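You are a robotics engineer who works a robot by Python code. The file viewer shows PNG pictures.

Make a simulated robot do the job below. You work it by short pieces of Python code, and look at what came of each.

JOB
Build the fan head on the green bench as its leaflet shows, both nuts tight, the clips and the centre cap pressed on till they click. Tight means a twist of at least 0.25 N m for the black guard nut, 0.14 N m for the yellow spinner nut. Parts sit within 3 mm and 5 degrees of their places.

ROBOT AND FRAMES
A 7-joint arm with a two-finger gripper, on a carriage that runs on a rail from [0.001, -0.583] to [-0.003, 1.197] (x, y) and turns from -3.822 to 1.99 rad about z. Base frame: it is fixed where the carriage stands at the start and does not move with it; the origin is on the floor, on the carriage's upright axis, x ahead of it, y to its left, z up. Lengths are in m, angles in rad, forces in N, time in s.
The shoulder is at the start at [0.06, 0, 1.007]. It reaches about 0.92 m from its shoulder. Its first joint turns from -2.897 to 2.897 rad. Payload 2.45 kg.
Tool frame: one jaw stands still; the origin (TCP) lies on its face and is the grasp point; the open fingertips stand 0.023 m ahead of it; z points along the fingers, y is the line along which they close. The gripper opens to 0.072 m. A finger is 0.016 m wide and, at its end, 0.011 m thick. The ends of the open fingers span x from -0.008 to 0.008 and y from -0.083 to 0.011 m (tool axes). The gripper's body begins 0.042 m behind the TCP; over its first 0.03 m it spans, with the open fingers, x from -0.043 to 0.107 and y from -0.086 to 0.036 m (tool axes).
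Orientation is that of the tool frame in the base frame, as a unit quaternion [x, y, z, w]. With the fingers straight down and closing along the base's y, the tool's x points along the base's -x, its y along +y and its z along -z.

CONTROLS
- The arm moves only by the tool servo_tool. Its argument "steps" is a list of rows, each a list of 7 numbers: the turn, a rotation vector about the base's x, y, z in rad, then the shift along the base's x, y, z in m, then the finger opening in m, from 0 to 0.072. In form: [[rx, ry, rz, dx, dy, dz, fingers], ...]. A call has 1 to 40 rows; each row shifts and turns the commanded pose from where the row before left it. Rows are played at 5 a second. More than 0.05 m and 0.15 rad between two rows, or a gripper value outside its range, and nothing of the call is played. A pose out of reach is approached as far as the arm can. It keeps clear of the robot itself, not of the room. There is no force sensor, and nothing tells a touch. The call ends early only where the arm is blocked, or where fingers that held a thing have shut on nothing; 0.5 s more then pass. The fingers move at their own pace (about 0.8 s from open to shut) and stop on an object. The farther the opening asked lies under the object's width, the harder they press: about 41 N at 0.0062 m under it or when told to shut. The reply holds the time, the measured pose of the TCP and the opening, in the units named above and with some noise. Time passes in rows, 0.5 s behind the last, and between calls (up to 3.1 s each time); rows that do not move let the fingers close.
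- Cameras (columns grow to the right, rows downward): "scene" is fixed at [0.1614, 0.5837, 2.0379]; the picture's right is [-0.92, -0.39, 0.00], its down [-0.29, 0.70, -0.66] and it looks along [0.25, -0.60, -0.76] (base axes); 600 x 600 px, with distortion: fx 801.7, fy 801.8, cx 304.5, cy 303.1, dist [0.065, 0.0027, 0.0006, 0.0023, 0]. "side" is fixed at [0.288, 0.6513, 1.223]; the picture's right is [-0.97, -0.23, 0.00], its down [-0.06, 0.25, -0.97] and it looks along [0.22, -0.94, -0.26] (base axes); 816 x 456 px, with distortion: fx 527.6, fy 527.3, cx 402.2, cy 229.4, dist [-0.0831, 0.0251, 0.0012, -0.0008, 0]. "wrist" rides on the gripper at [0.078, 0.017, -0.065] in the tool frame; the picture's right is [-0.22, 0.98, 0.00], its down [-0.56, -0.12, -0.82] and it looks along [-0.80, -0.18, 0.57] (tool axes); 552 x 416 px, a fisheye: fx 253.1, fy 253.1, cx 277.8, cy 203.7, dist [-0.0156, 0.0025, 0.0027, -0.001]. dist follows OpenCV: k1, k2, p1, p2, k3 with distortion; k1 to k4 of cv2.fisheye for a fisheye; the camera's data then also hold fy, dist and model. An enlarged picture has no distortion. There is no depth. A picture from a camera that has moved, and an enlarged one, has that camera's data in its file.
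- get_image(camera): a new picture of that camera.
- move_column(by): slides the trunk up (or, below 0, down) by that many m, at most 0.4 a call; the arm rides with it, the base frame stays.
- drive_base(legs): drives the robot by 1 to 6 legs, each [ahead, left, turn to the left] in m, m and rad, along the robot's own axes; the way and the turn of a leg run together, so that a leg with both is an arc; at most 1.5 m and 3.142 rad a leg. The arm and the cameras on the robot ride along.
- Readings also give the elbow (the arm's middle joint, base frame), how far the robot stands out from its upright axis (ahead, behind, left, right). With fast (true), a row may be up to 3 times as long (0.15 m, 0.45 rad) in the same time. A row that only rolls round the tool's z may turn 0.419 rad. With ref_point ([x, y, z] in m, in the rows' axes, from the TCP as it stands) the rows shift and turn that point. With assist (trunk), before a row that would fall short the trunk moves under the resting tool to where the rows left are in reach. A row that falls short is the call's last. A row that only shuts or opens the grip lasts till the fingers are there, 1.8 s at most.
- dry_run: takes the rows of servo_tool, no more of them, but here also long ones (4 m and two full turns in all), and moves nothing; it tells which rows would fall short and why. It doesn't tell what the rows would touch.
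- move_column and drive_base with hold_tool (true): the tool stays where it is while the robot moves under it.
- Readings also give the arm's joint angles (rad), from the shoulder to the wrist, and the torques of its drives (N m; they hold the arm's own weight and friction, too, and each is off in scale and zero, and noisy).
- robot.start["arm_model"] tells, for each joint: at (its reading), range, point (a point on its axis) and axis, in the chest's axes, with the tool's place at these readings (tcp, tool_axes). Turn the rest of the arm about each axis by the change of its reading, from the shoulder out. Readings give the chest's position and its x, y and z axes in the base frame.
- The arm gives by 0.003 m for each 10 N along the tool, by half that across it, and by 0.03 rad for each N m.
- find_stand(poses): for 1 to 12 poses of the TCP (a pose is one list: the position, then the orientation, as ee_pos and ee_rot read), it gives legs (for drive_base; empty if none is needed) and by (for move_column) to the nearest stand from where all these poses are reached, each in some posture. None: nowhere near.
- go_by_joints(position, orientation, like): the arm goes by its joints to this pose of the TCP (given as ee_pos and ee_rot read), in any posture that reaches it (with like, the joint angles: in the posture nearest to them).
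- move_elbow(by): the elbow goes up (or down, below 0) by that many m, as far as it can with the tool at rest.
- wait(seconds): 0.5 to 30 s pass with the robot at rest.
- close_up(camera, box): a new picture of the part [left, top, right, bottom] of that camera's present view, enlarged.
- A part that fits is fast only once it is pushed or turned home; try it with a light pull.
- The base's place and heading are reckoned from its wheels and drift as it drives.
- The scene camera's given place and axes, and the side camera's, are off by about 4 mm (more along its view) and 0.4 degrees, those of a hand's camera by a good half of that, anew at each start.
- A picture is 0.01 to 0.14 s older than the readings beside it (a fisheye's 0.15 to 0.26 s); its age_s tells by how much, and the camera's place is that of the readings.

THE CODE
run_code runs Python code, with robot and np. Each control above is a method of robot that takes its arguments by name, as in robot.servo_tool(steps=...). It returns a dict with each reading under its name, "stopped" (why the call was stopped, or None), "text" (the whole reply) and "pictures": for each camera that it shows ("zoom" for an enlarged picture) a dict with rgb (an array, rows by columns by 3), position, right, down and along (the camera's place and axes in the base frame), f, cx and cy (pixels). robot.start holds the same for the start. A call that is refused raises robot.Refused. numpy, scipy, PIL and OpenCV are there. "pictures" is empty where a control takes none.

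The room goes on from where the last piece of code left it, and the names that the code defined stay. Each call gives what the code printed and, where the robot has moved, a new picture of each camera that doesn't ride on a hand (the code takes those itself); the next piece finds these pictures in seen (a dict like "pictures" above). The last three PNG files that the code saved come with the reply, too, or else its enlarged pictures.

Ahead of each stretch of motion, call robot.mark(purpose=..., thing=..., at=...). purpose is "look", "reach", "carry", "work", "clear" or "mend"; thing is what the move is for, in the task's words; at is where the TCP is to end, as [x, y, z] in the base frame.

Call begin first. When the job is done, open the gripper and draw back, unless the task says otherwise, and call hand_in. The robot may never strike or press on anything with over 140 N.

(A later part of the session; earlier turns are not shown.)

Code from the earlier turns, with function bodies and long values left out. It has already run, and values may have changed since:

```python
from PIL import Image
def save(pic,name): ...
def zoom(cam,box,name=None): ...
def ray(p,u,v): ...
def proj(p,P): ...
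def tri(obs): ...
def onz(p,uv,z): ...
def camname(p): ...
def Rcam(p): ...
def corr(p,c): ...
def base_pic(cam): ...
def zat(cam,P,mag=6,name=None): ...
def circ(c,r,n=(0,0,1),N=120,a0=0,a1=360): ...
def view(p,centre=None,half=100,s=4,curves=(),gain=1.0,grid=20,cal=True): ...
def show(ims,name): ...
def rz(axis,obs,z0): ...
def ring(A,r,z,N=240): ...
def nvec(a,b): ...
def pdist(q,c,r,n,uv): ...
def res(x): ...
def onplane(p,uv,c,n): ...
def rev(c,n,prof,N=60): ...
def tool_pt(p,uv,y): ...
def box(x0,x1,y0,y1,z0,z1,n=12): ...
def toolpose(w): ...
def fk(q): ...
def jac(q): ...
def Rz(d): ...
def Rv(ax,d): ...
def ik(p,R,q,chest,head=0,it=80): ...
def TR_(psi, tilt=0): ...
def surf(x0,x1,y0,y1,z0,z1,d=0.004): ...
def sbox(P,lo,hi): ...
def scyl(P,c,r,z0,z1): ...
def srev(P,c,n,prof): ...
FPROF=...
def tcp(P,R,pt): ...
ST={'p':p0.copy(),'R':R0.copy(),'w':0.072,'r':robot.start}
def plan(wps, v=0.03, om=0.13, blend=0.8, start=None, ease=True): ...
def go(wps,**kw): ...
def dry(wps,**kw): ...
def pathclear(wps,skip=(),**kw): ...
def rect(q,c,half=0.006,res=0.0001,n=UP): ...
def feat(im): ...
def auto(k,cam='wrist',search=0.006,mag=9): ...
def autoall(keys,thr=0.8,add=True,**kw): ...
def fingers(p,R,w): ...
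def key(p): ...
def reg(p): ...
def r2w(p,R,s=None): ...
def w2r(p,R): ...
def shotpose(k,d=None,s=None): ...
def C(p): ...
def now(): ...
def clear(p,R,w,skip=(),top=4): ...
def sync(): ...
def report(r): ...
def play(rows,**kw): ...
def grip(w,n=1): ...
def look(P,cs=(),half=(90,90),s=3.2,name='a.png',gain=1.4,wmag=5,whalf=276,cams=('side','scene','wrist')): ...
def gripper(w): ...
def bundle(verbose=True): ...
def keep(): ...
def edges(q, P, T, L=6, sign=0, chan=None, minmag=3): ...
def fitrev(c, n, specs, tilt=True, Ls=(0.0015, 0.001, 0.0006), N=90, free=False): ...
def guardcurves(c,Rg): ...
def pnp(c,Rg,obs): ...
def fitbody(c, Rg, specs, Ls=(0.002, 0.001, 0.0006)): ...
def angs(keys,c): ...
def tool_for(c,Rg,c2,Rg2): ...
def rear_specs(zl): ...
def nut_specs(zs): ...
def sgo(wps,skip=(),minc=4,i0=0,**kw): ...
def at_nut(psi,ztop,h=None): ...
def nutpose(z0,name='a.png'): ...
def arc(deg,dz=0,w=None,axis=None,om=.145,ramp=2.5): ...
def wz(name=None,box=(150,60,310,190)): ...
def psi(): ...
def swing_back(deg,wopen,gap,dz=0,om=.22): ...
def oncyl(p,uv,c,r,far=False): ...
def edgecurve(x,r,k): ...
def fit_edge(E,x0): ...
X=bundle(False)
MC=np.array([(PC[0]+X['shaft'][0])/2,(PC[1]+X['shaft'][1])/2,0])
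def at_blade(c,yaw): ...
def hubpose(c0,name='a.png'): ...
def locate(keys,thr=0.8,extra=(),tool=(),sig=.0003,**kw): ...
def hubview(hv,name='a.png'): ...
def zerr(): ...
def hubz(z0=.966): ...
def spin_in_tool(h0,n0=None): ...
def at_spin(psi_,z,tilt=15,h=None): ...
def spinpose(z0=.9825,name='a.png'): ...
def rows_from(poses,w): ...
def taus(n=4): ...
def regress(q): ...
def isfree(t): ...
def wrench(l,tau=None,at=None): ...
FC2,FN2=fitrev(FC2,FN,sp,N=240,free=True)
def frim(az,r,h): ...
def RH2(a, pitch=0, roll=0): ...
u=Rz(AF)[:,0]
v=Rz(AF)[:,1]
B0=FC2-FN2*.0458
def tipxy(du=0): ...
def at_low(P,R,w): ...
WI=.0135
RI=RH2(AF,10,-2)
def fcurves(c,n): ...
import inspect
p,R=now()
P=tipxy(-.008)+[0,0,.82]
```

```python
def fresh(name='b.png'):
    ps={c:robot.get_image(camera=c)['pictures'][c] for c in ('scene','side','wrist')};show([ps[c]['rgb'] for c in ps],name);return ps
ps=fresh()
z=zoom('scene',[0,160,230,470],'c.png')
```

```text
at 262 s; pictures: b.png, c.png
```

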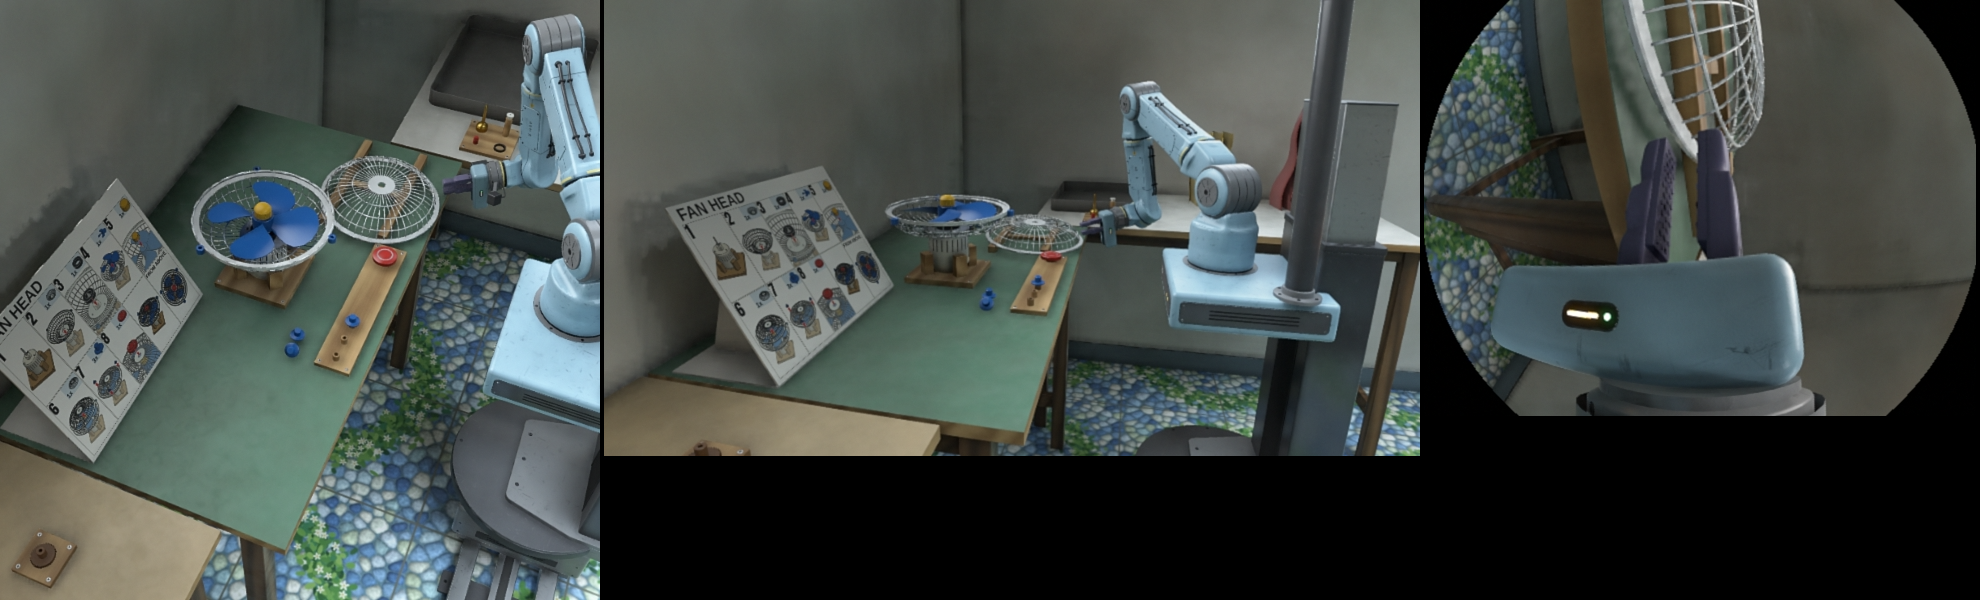

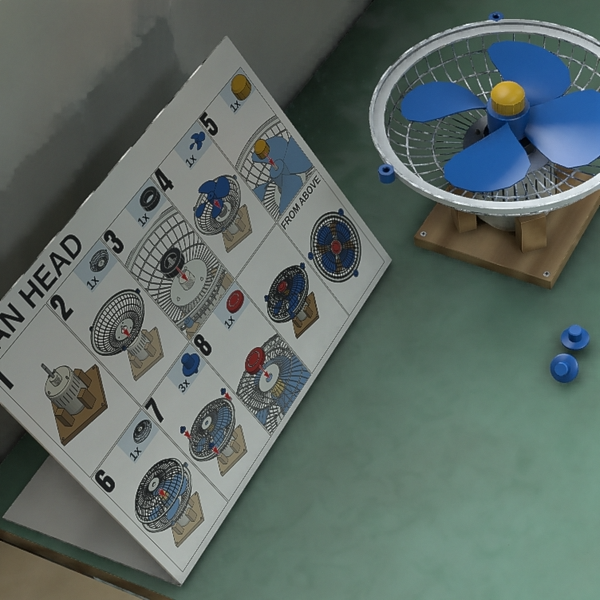

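```python
locate([]);sync()
p1,_=at_low(tipxy(-.0125)+[0,0,.8126],RI,WI)
print(clear(p1,RI,WI,top=6))
robot.mark(purpose='reach',thing='front guard',at=list(map(float,at_low(tipxy(0)+[0,0,.818],RH2(26),.004)[0])))
sgo([(p1,RI,WI,.005)],minc=0)
p,R=locate([])
print('low tip',p+R@[0,-WI,.023])
zs=look(tipxy(-.008)+[0,0,.816],fingers(p,R,ST['w'])+[fcurves(FC2,FN2)],half=(120,100),s=2.6)
```

```text
shot corr [ 0.03 -0.02 -0.14] [-0.4  0.4 -0.5] vs cmd [ 0.6 -0.7  0.8] [-0.05  0.03  0.22] cost 2.4 []
sync [ 0.6 -0.7  0.8] [-0.05  0.03  0.22]
[(1.3, 'mov', 'table'), (3.0, 'mov', 'front'), (8.0, 'fix', 'front'), (23.3, 'box', 'table'), (25.4, 'fix', 'table'), (28.6, 'body', 'table')]
clearance [((1.3, 'mov', 'table'), 6), ((1.3, 'mov', 'table'), 6.5)]
t 263.1 stop None pos [ 0.3993 -0.8381  0.8295] err mm [ 1.2  0.3 -0.3] [-0.3  0.9 -0.4] rot [-0.1   0.14 -0.07] w 0.0133 
  q [0.956, 1.021, -0.155, 2.203, 1.068, 1.857, -2.26] tau [0.28, -26.97, -0.49, -0.21, 0.12, 0.86, 0.1] chest z 1.0048

shot corr [ 0.04 -0.06  0.03] [ 0.1 -0.3  0.2] vs cmd [-0.2  0.6 -0.3] [-0.06  0.08 -0.04] cost 0.7 []
low tip [ 0.41789037 -0.82996639  0.81230647]
at 263 s; pictures: scene, side, a.png
```

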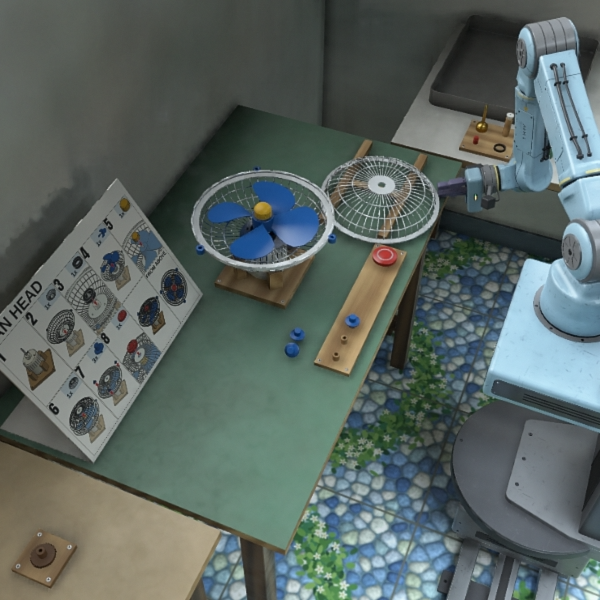

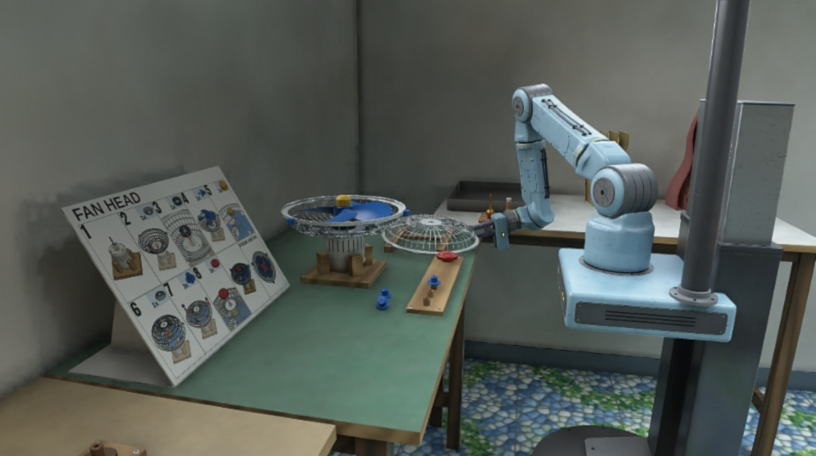

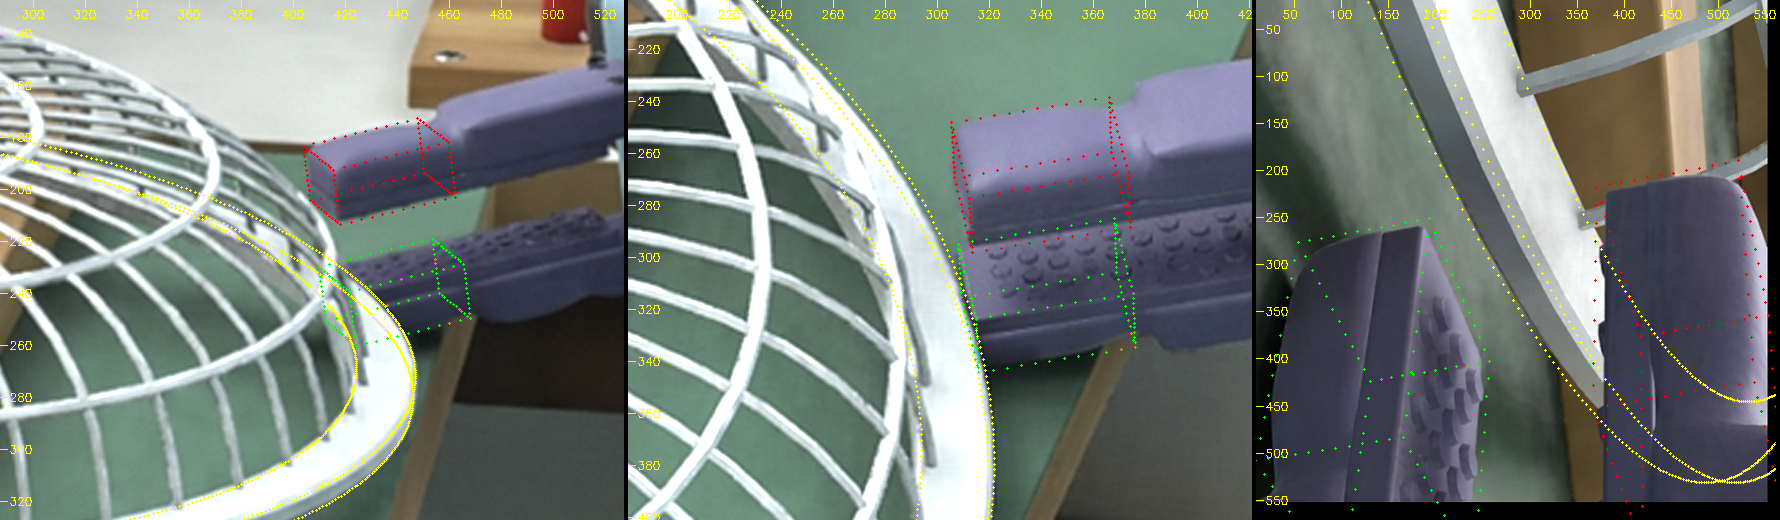

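```python
for du in (-.004,-.003,-.002,0):
    pp,_=at_low(tipxy(du)+[0,0,.8126],RI,WI);print(du,clear(pp,RI,WI,top=3))
for du,z,pt,w in [(-.002,.815,6,WI),(-.001,.817,2,WI),(0,.818,0,WI),(0,.818,0,.004)]:
    R_=RH2(26,pt,0);pp,_=at_low(tipxy(du)+[0,0,z],R_,w);print(du,z,pt,clear(pp,R_,w,top=6))
p1,_=at_low(tipxy(-.003)+[0,0,.8126],RI,WI)
go([(p1,RI,WI,.004)])
p,R=locate([])
print('low tip',p+R@[0,-WI,.023],'du',(p+R@[0,-WI,.023]-tipxy(0))@u)
zs=look(tipxy(-.004)+[0,0,.816],fingers(p,R,ST['w'])+[fcurves(FC2,FN2)],half=(120,100),s=2.6)
```

```text
-0.004 [(0.3, 'mov', 'front'), (1.3, 'mov', 'table'), (2.3, 'fix', 'front')]
-0.003 [(0.3, 'mov', 'front'), (1.3, 'mov', 'table'), (1.4, 'fix', 'front')]
-0.002 [(0.0, 'mov', 'front'), (0.4, 'fix', 'front'), (1.3, 'mov', 'table')]
0 [(0.0, 'fix', 'front'), (0.0, 'mov', 'front'), (1.3, 'mov', 'table')]
-0.002 0.815 6 [(0.0, 'mov', 'front'), (2.3, 'fix', 'front'), (3.2, 'mov', 'table'), (13.4, 'box', 'table'), (18.7, 'body', 'table'), (28.2, 'fix', 'table')]
-0.001 0.817 2 [(0.0, 'mov', 'front'), (2.9, 'fix', 'front'), (3.6, 'mov', 'table'), (11.2, 'box', 'table'), (16.7, 'body', 'table'), (22.8, 'wrist', 'white')]
0 0.818 0 [(0.0, 'mov', 'front'), (2.8, 'fix', 'front'), (3.8, 'mov', 'table'), (9.8, 'box', 'table'), (15.2, 'body', 'table'), (19.7, 'wrist', 'white')]
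0 0.818 0 [(0.0, 'mov', 'front'), (0.1, 'fix', 'front'), (3.8, 'mov', 'table'), (9.8, 'box', 'table'), (15.2, 'body', 'table'), (16.1, 'wrist', 'white')]
t 264.6 stop None pos [ 0.4077 -0.8343  0.8303] err mm [ 0.6 -0.4  0.6] [-0.4  0.5  0.5] rot [-0.04  0.13 -0.07] w 0.0133 
  q [0.935, 1.019, -0.152, 2.201, 1.093, 1.854, -2.253] tau [0.42, -26.64, -0.54, -0.09, 0.09, 1.03, 0.08] chest z 1.0048

shot corr [ 0.02 -0.05  0.03] [ 0.2 -0.2 -0.2] vs cmd [-0.3  0.3  0.3] [-0.03  0.08 -0.04] cost 0.4 []
low tip [ 0.42634741 -0.82605542  0.81284917] du -0.0031300914736160125
at 265 s; pictures: scene, side, a.png
```

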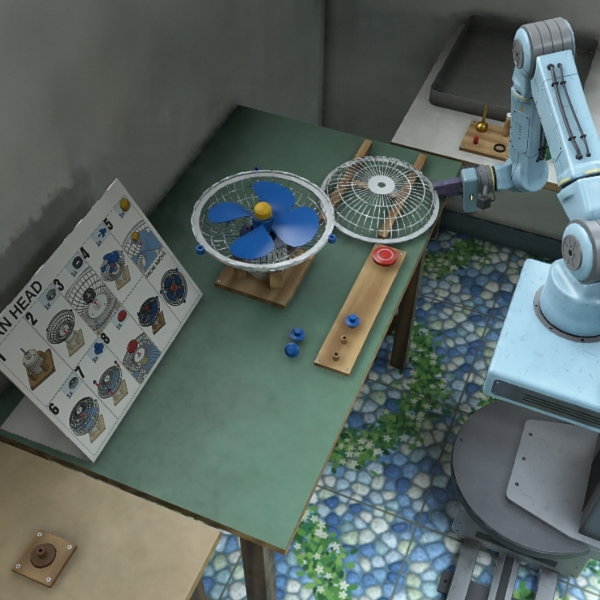

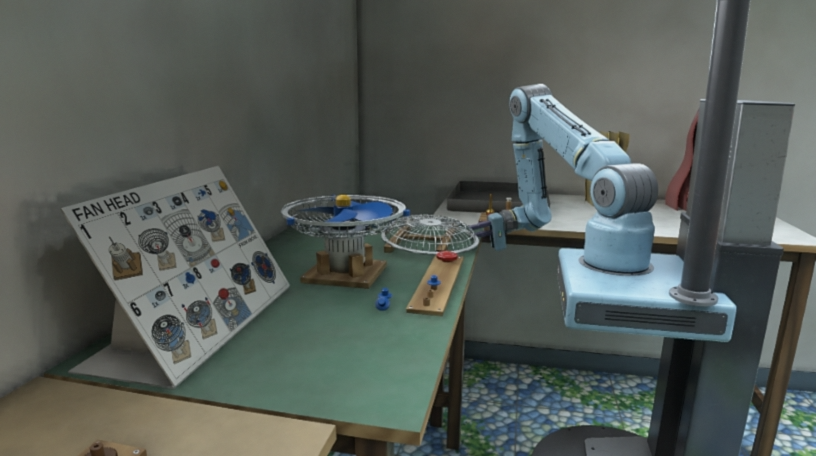

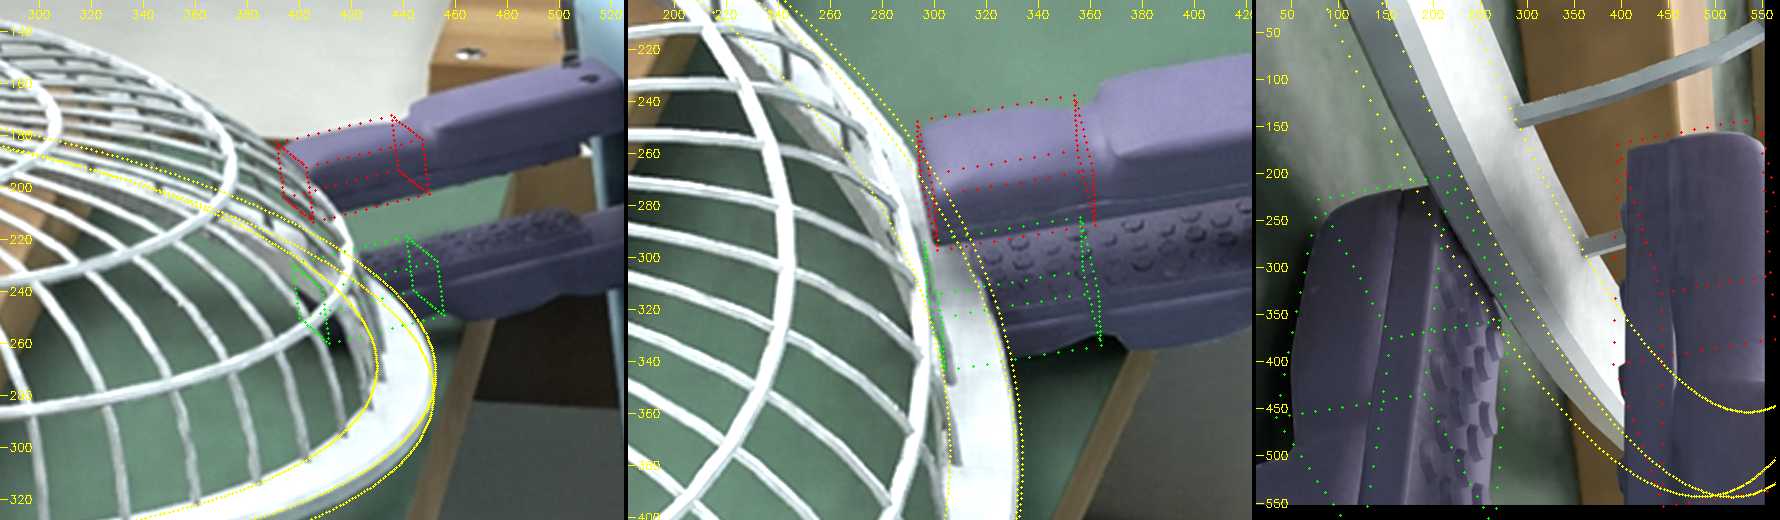

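```python
def fpics(c,mags=(4,4)):
    return {'side':zat('side',c-[0,0,.02],5.5),'scene':zat('scene',c-[0,0,.03],3.8)}
def fspecs(z):
    return [(z['scene'],.1357,-.0418,'far'),(z['scene'],.1357,-.0458,'near'),(z['side'],.1357,-.0458,'near'),(z['scene'],.03,0,'far')]
z=fpics(FC2)
c,n=fitrev(FC2,FN2,fspecs(z),N=180)
print((c-FC2)*1000,np.degrees(n-FN2))
b=c-n*.0458;print('B shift u,v,z',(b-B0)@u*1000,(b-B0)@v*1000,(b-B0)[2]*1000)
show([view(z['side'],c-[0,0,.02],(330,150),1.5,[fcurves(c,n)[::6]]),view(z['scene'],c-[0,0,.03],(280,220),1.5,[fcurves(c,n)[::6]])],'b.png')
show([view(zs['wrist'],None,276,2,[fcurves(c,n)]+fingers(p,R,WI),grid=50)],'a.png')
```

```text
fit [ 0.5298 -0.7478  0.863 ] tilt deg [-3.12  1.74] dr -0.0 median res mm 0.142 n 338
[ 0.6146583   0.19178605 -0.04377556] [ 0.22263663 -0.62439863  0.03494523]
B shift u,v,z 0.6953687374516907 0.4295491855008021 -0.07170940766210165
at 265 s; pictures: b.png, a.png
```

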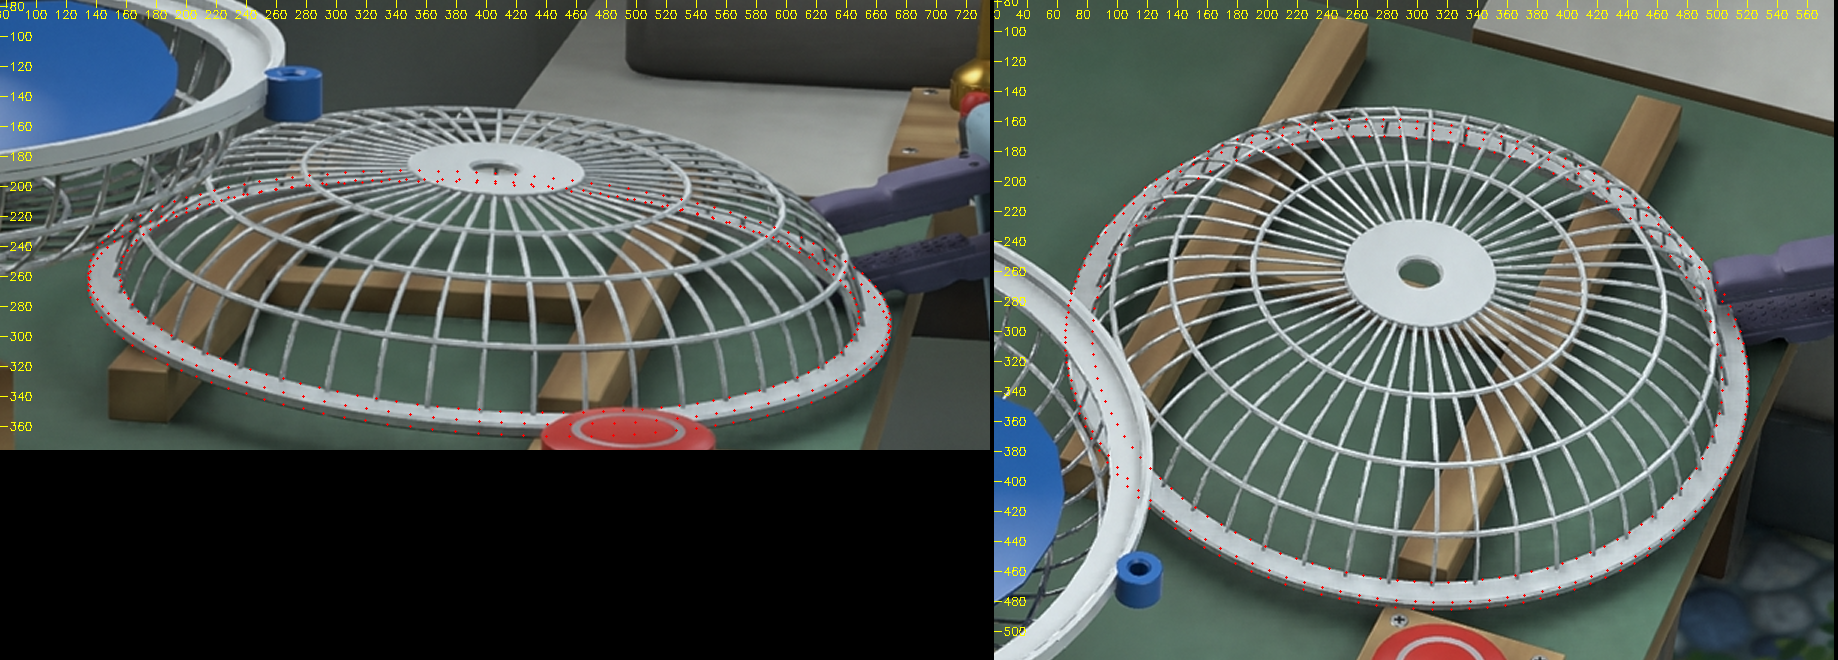

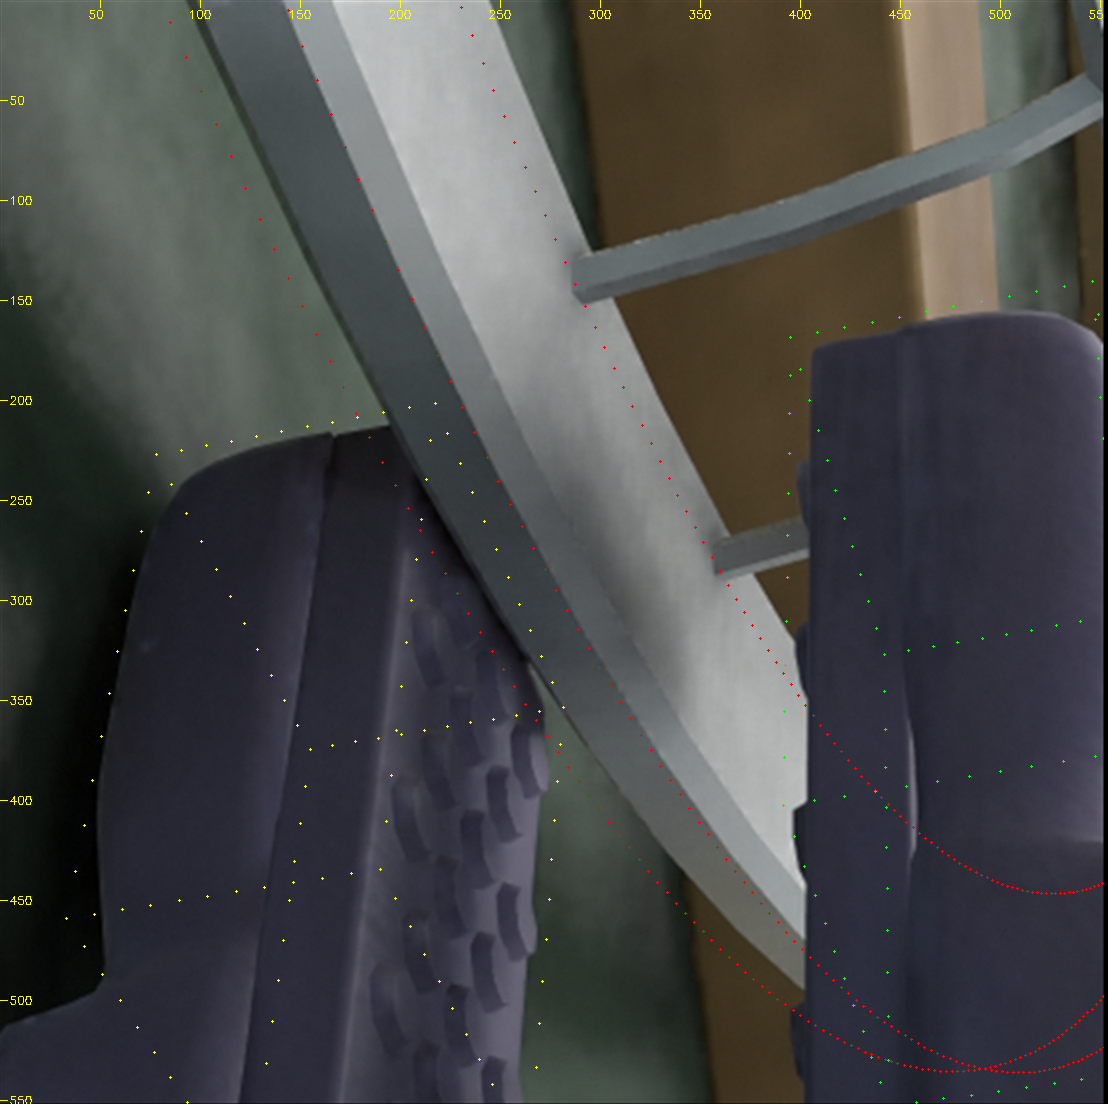

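```python
R8=RH2(26,8,-2)
p1,_=at_low(tipxy(.0008)+[0,0,.8119],R8,WI)
print(clear(p1,R8,WI,top=4))
go([(p1,R8,WI,.002)])
p,R=locate([])
print('low tip',p+R@[0,-WI,.023],'du',(p+R@[0,-WI,.023]-tipxy(0))@u)
z=fpics(FC2);c1,n1=fitrev(c,n,fspecs(z),N=180,Ls=(.0025,.0015,.001,.0006))
b=c1-n1*.0458;print('B shift u,v,z',(b-B0)@u*1000,(b-B0)@v*1000,(b-B0)[2]*1000)
zs=look(tipxy(-.002)+[0,0,.816],fingers(p,R,ST['w'])+[fcurves(c1,n1)],half=(120,100),s=2.6)
print(wrench(ST['r']))
```

```text
[(0.0, 'fix', 'front'), (0.5, 'mov', 'table'), (0.7, 'mov', 'front'), (10.8, 'box', 'table')]
t 265.9 stop None pos [ 0.4112 -0.834   0.8279] err mm [ 0.2  2.6 -0.3] [ 0.2 -0.6 -0.6] rot [-0.2   0.29 -0.21] w 0.0133 
  q [0.949, 1.037, -0.126, 2.192, 1.087, 1.871, -2.274] tau [0.47, -26.91, -0.36, -0.49, -0.06, 0.95, 0.03] chest z 1.0049

shot corr [ 0.08 -0.12  0.09] [-0.1  0.2  0.2] vs cmd [ 0.1 -0.4 -0.4] [-0.12  0.18 -0.12] cost 1.9 []
low tip [ 0.4301277  -0.82512246  0.81145786] du 0.0006765902505679622
fit [ 0.5304 -0.7482  0.8629] tilt deg [-3.4   0.64] dr -0.0 median res mm 0.204 n 340
B shift u,v,z 1.6503155761481378 0.48684122489637977 -0.1438174583826557
(array([ 1.5, -3.8, -2.3]), array([ 0.35, -0.42,  0.77]))
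at 266 s; pictures: scene, side, a.png
```

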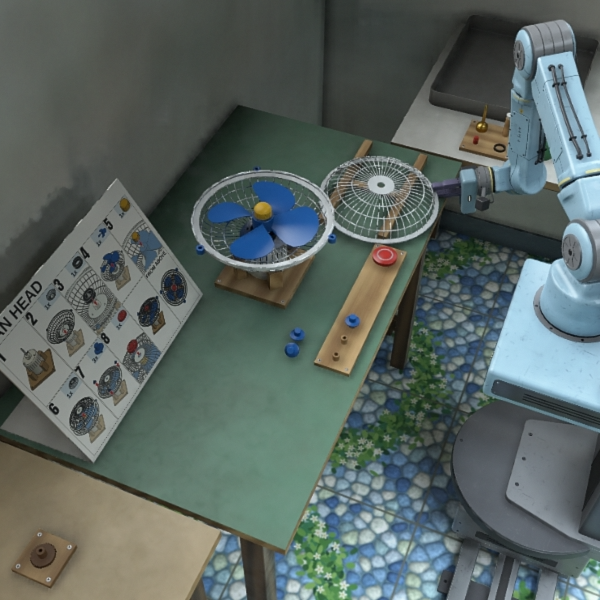

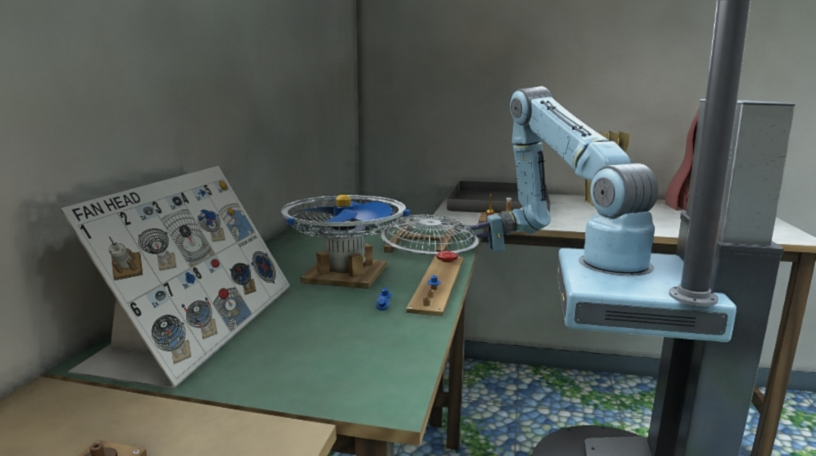

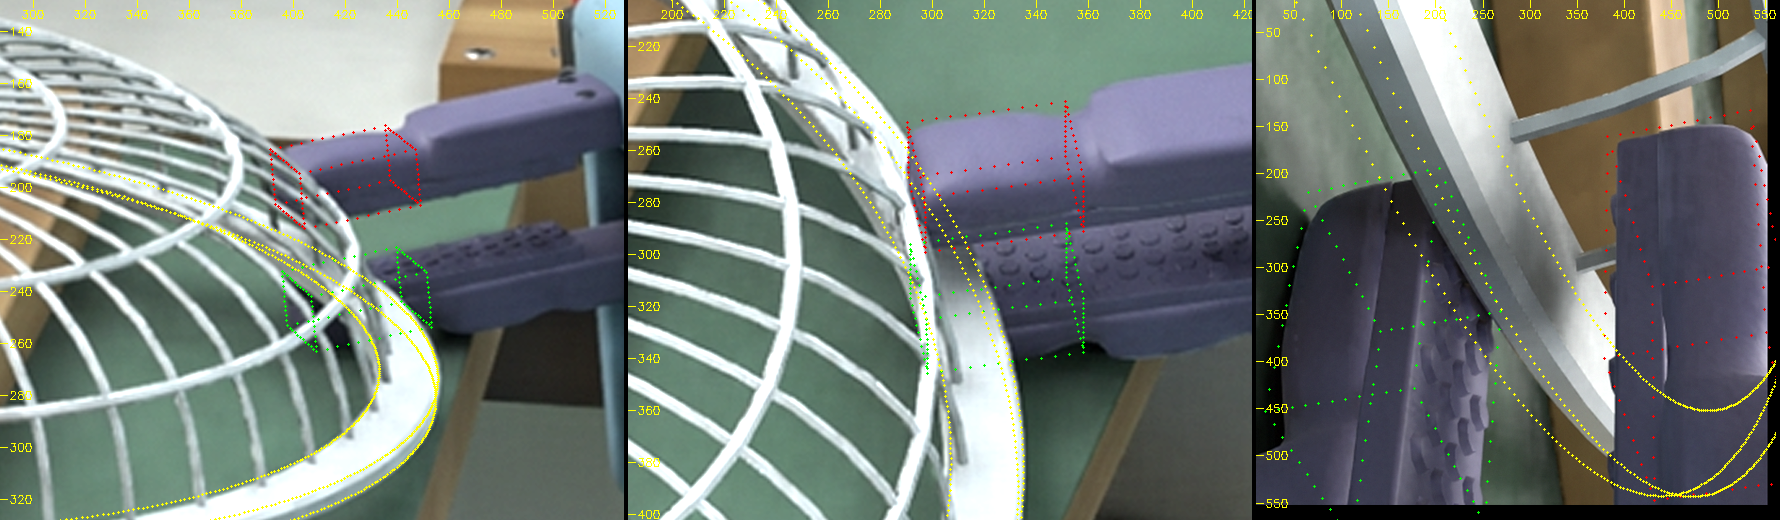

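```python
zw=zat('wrist',tipxy(0)+[0,0,.816]+v*.035+u*.005,2.2)
def fspecs(z,zw=None):
    s=[(z['scene'],.1357,-.0458,(70,170)),(z['side'],.1357,-.0458,(20,180)),(z['scene'],.03,0,'far'),(z['side'],.03,0,'far'),(z['scene'],.1252,-.0418,(70,170))]
    if zw is not None:s+=[(zw,.1357,-.0458,(150,208)),(zw,.1252,-.0418,(150,208))]
    return s
c1,n1=fitrev(FC2+u*.0015,FN2,fspecs(z),N=360,Ls=(.0015,.001,.0006))
c1,n1=fitrev(c1,n1,fspecs(z,zw),N=360,Ls=(.001,.0006))
b=c1-n1*.0458;print('B shift u,v,z',(b-B0)@u*1000,(b-B0)@v*1000,(b-B0)[2]*1000)
for t in ([0,-WI,.023],[0,0,.023]):
    d=p+R@t-b;print('r',np.linalg.norm(d-n1*(d@n1)),'h',d@n1)
cs=fingers(p,R,ST['w'])+[fcurves(c1,n1)];P=tipxy(-.002)+[0,0,.816]
show([view(zs['side'],P,(60,60),5,cs),view(zs['scene'],P,(60,60),5,cs),view(zw,None,276,1.2,cs,grid=50)],'a.png')
```

```text
fit [ 0.5306 -0.7469  0.8634] tilt deg [-3.19  1.89] dr -0.0 median res mm 0.137 n 710
fit [ 0.5306 -0.7468  0.8634] tilt deg [-3.18  1.9 ] dr -0.0 median res mm 0.132 n 761
B shift u,v,z 1.802574936575882 0.7911391359371016 0.3519732728730629
r 0.1285738419369438 h -0.0030308435900900112
r 0.1262625442458936 h 0.010251959751834275
at 266 s; pictures: a.png
```

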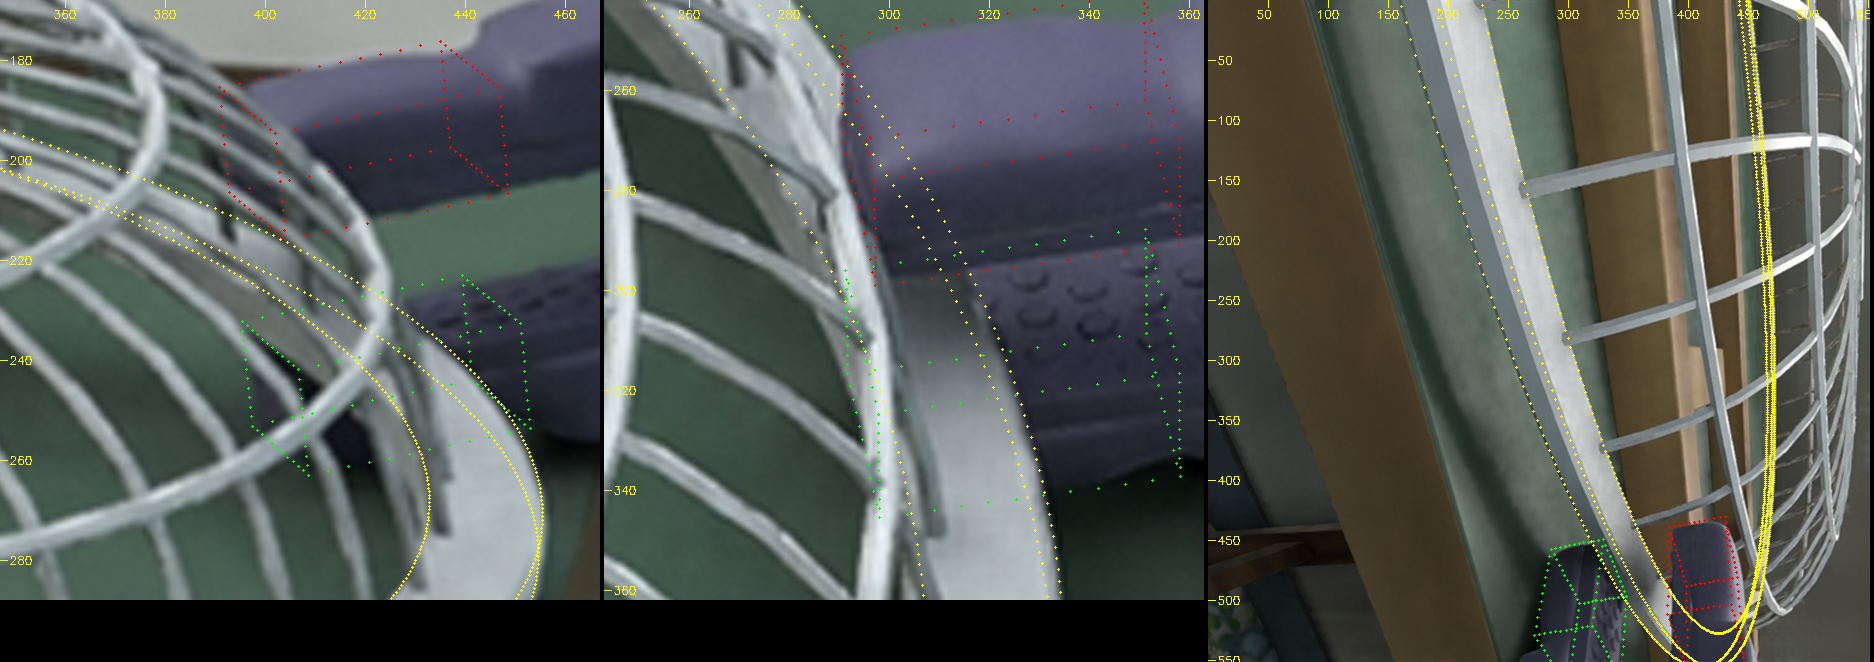

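```python
FC3,FN3=c1,n1
Ra=RH2(26,3,-1.5);Rb=RH2(26,0,0)
pa,_=at_low(tipxy(.0019)+[0,0,.814],Ra,WI);pb,_=at_low(tipxy(.0024)+[0,0,.817],Rb,WI)
print(clear(pa,Ra,WI,('front',)),clear(pb,Rb,WI,('front',)))
rows=plan([(pa,Ra,WI,.002),(pb,Rb,WI,.002)],om=.035)[0]
play(rows+grip(0.,2))
p,R=locate([])
z=fpics(FC2);zw=zat('wrist',tipxy(0)+[0,0,.826]+v*.035+u*.005,2.2)
show([view(z['side'],c1-[0,0,.02],(330,150),1.3),view(z['scene'],c1-[0,0,.03],(280,220),1.),view(zw,None,276,1.,fingers(p,R,.004),grid=50)],'a.png')
```

```text
[(0.7, 'mov', 'table'), (8.6, 'box', 'table'), (14.0, 'body', 'table'), (24.8, 'wrist', 'white')] [(2.8, 'mov', 'table'), (7.6, 'box', 'table'), (13.0, 'body', 'table'), (20.1, 'wrist', 'white')]
t 268.6 stop None pos [ 0.4109 -0.8336  0.8302] err mm [0.1 0.1 0. ] [ 0.1  0.4 -0.3] rot [-0.26  0.32  0.11] w 0.0046 
  q [1.038, 1.094, -0.031, 2.157, 1.0, 1.953, -2.316] tau [-0.19, -28.22, 0.28, -0.2, -0.11, 1.06, 0.11] chest z 1.0048

shot corr [ 0.1  -0.13 -0.04] [-0.  -0.2  0.1] vs cmd [ 0.   0.2 -0.2] [-0.16  0.19  0.06] cost 1.8 []
at 269 s; pictures: scene, side, a.png
```

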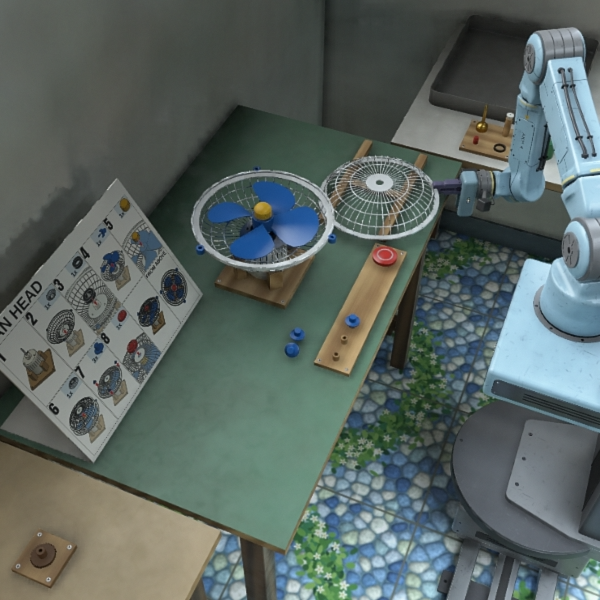

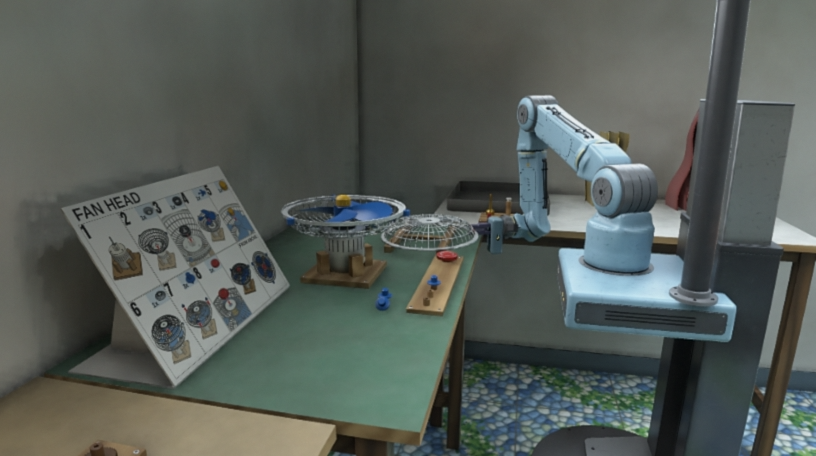

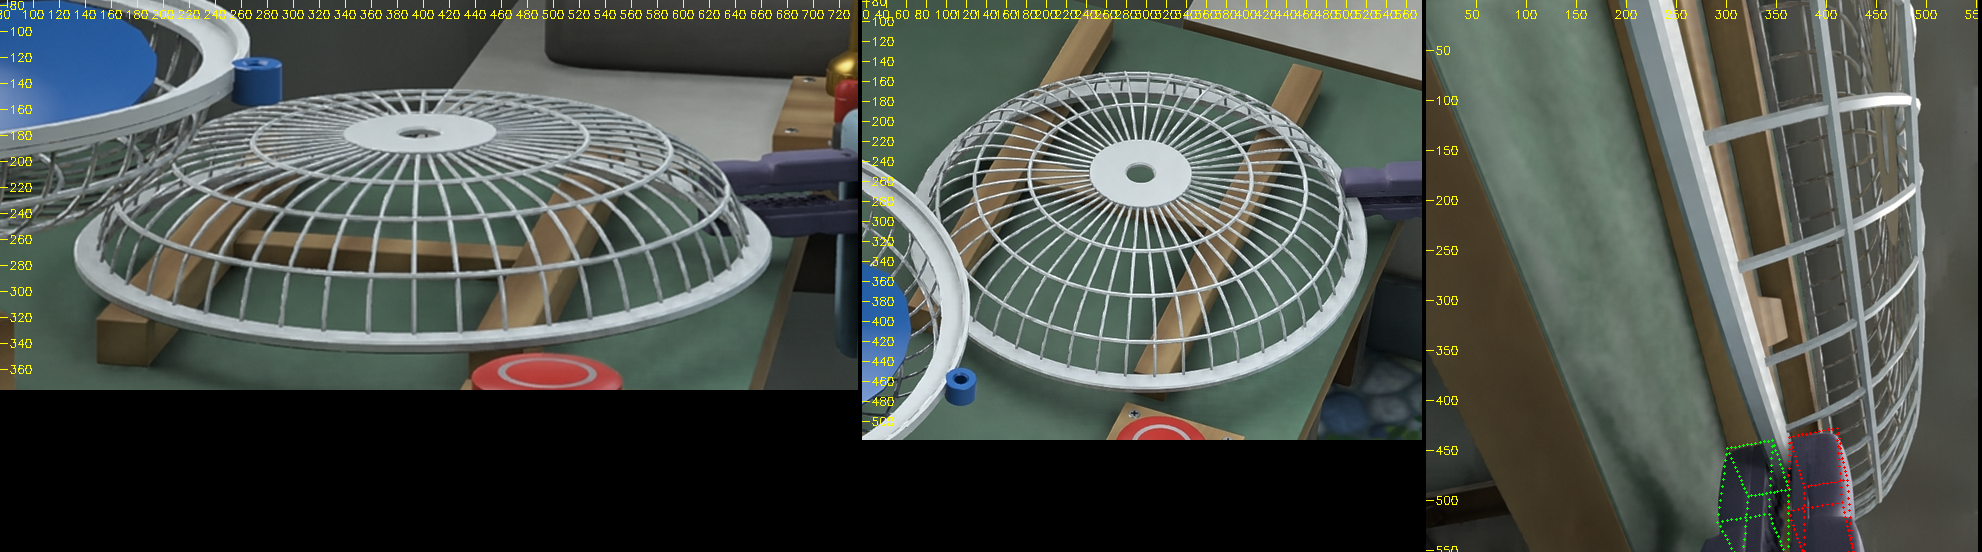

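```python
c0=tri([(C(z['side']),(75+421/1.3,76+132/1.3)),(C(z['scene']),(16+(1140-862),84+172))]);print(c0)
c0=c0[0] if isinstance(c0,tuple) else c0
def fs2(z,zw=None,ga=216):
    s=[(z['scene'],.1357,-.0458,(70,170)),(z['side'],.1357,-.0458,(20,180)),(z['scene'],.03,0,'far'),(z['side'],.03,0,'far'),(z['scene'],.1252,-.0418,(70,170))]
    if zw is not None:s+=[(zw,.1357,-.0458,(ga-66,ga-8)),(zw,.1252,-.0418,(ga-66,ga-8))]
    return s
def fshow(z,zw,c,n,name='a.png'):
    cs=[np.vstack([fcurves(c,n)[::5],circ(c,.03,n,40)])]
    show([view(z['side'],c-[0,0,.02],(330,170),1.3,cs),view(z['scene'],c-[0,0,.03],(280,220),1.1,cs)]+([view(zw,None,276,.9,[fcurves(c,n)],grid=50)] if zw else []),name)
def inhand(c,n,p,R):
    b=c-n*.0458;o=[]
    for t in ([-.008,0,.023],[0,0,.023],[.008,0,.023]):
        d=p+R@t-b;o.append((round(np.linalg.norm(d-n*(d@n))*1000,1),round(d@n*1000,1)))
    nt=R.T@n;print('tip r,h',o,'hub in tool',np.round(R.T@(c-p),4),'sag',round(np.degrees(np.arctan2(nt[2],nt[1])),2),'roll',round(np.degrees(np.arctan2(nt[0],nt[1])),2))
c1,n1=fitrev(c0,nvec(.03,.012),fs2(z)[:4],N=360,Ls=(.004,.002,.001))
c1,n1=fitrev(c1,n1,fs2(z,zw),N=360,Ls=(.001,.0006))
inhand(c1,n1,p,R);fshow(z,zw,c1,n1)
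zz=zat('wrist',p+R@[0,0,.02],6);show([view(zz,None,276,1.6,[fcurves(c1,n1)],gain=1.6,grid=50)],'b.png')
```

```text
(array([ 0.53278086, -0.74180367,  0.86977838]), [0.0001454471328355284, 0.0001454471328355035])
fit [ 0.5348 -0.748   0.8687] tilt deg [ 1.39 -0.2 ] dr -0.48 median res mm 0.127 n 622
fit [ 0.5347 -0.7472  0.8689] tilt deg [ 1.35 -0.3 ] dr -0.0 median res mm 0.252 n 770
tip r,h [(np.float64(129.6), np.float64(5.3)), (np.float64(127.9), np.float64(5.2)), (np.float64(126.6), np.float64(5.0))] hub in tool [0.0234 0.0392 0.1492] sag 0.84 roll -0.92
at 269 s; pictures: a.png, b.png
```

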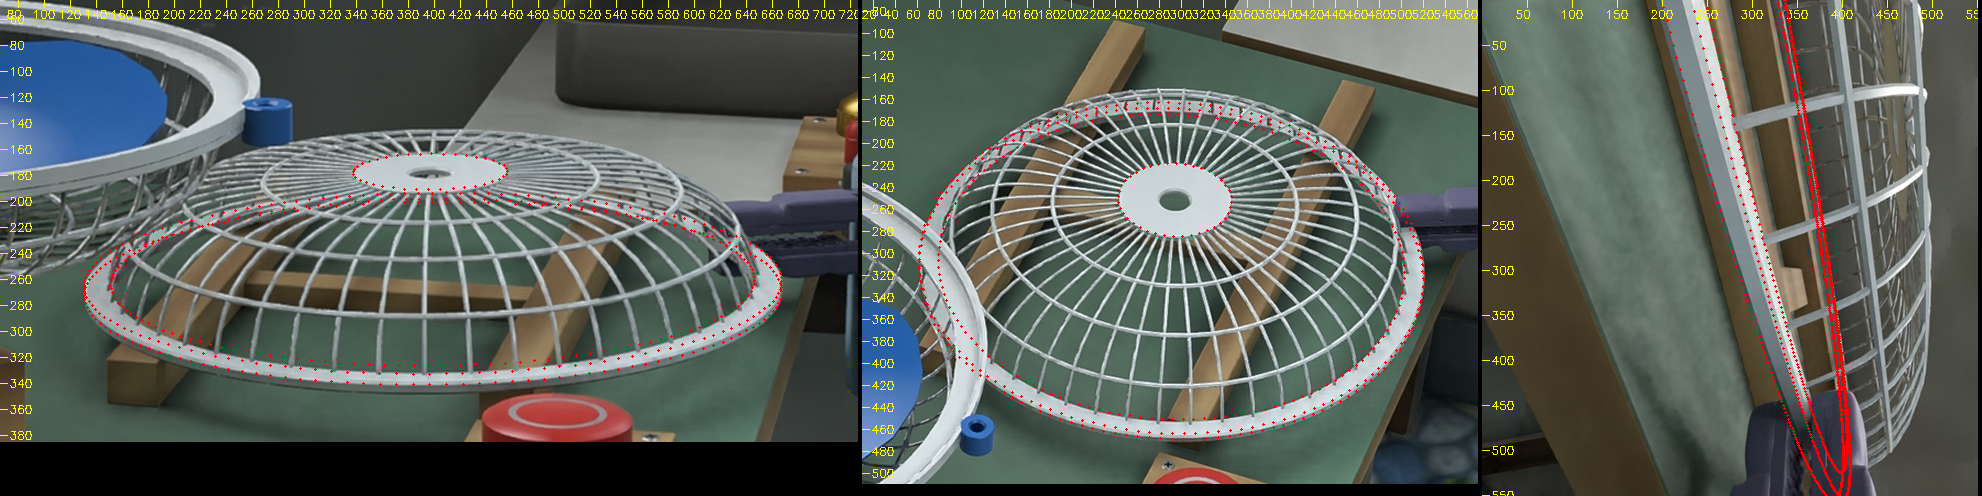

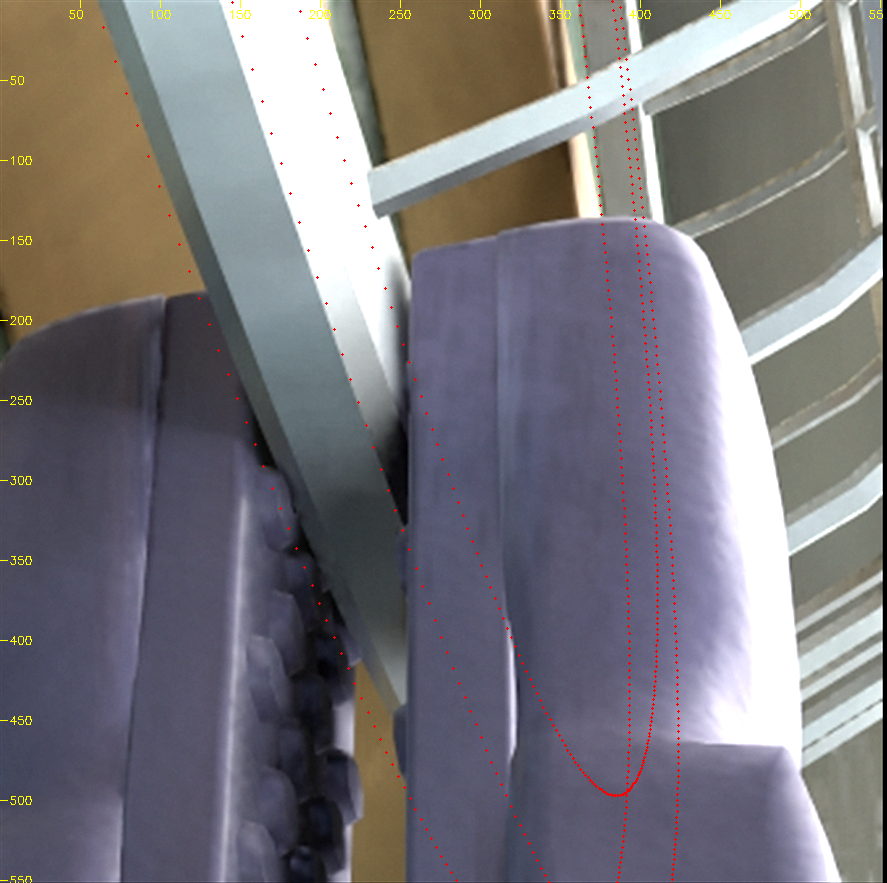

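```python
def fcurves(c,n): return np.vstack(rev(c,n,[(.1357,-.042),(.1357,-.0453),(.1252,-.041)],720))
def fs2(z,zw=None,ga=216,sc=(70,170),sd=(20,180)):
    s=[(z['scene'],.1357,-.042,sc),(z['side'],.1357,-.042,sd),(z['scene'],.03,0,'far'),(z['side'],.03,0,'far'),(z['scene'],.1252,-.041,sc),(z['side'],.1252,-.041,sd),(z['side'],.1357,-.0453,sd)]
    if zw is not None:s+=[(zw,.1357,-.042,(ga-66,ga-8)),(zw,.1252,-.041,(ga-66,ga-8))]
    return s
c1,n1=fitrev(c1,nvec(.022,.02),fs2(z)[:4],N=360,Ls=(.002,.001))
c1,n1=fitrev(c1,n1,fs2(z,zw),N=360,Ls=(.001,.0006))
inhand(c1,n1,p,R);fshow(z,zw,c1,n1,'b.png')
# room between the carried guard and the rear guard when rising
print('centre distance',np.linalg.norm(c1[:2]-MC[:2]),'to sockets',[np.linalg.norm(c1[:2]-X[k][:2]) for k in ('k180','k300')])
robot.mark(purpose='carry',thing='front guard',at=[.575,-.585,.967])
p0=ST['p'].copy();Rl=RH2(26,-1.5,0)
go([(p0+[0,0,.022],Rl,0.,.004)])
p_,R_=p,R;p,R=locate([])
c2=p+R@R_.T@(c1-p_);n2=R@R_.T@n1
z=fpics(c2);zw=zat('wrist',p+R@[.035,-.004,.026],2.2)
fshow(z,zw,c2,n2)
```

```text
fit [ 0.5347 -0.7474  0.868 ] tilt deg [1.28 1.24] dr -0.0 median res mm 0.127 n 621
fit [ 0.5348 -0.7476  0.8679] tilt deg [1.29 1.18] dr 0.0 median res mm 0.136 n 1094
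tip r,h [(np.float64(128.8), np.float64(4.2)), (np.float64(127.1), np.float64(4.3)), (np.float64(125.9), np.float64(4.3))] hub in tool [0.023  0.0382 0.1491] sag 1.44 roll 0.44
centre distance 0.32519787784441795 to sockets [np.float64(0.29058925557963056), np.float64(0.27413126636485996)]
t 270.7 stop None pos [ 0.4116 -0.8334  0.8532] err mm [0.5 0.4 0.9] [0.8 0.6 0.7] rot [-0.03  0.2   0.02] w 0.0046 
  q [1.052, 1.047, -0.016, 2.182, 0.984, 1.969, -2.302] tau [0.21, -26.81, 1.14, -0.14, -0.11, 1.33, 0.1] chest z 1.0048

shot corr [ 0.01 -0.08 -0.01] [-0.3 -0.2 -0.3] vs cmd [0.5 0.4 0.4] [-0.02  0.12  0.01] cost 0.9 []
at 271 s; pictures: scene, side, b.png, a.png
```

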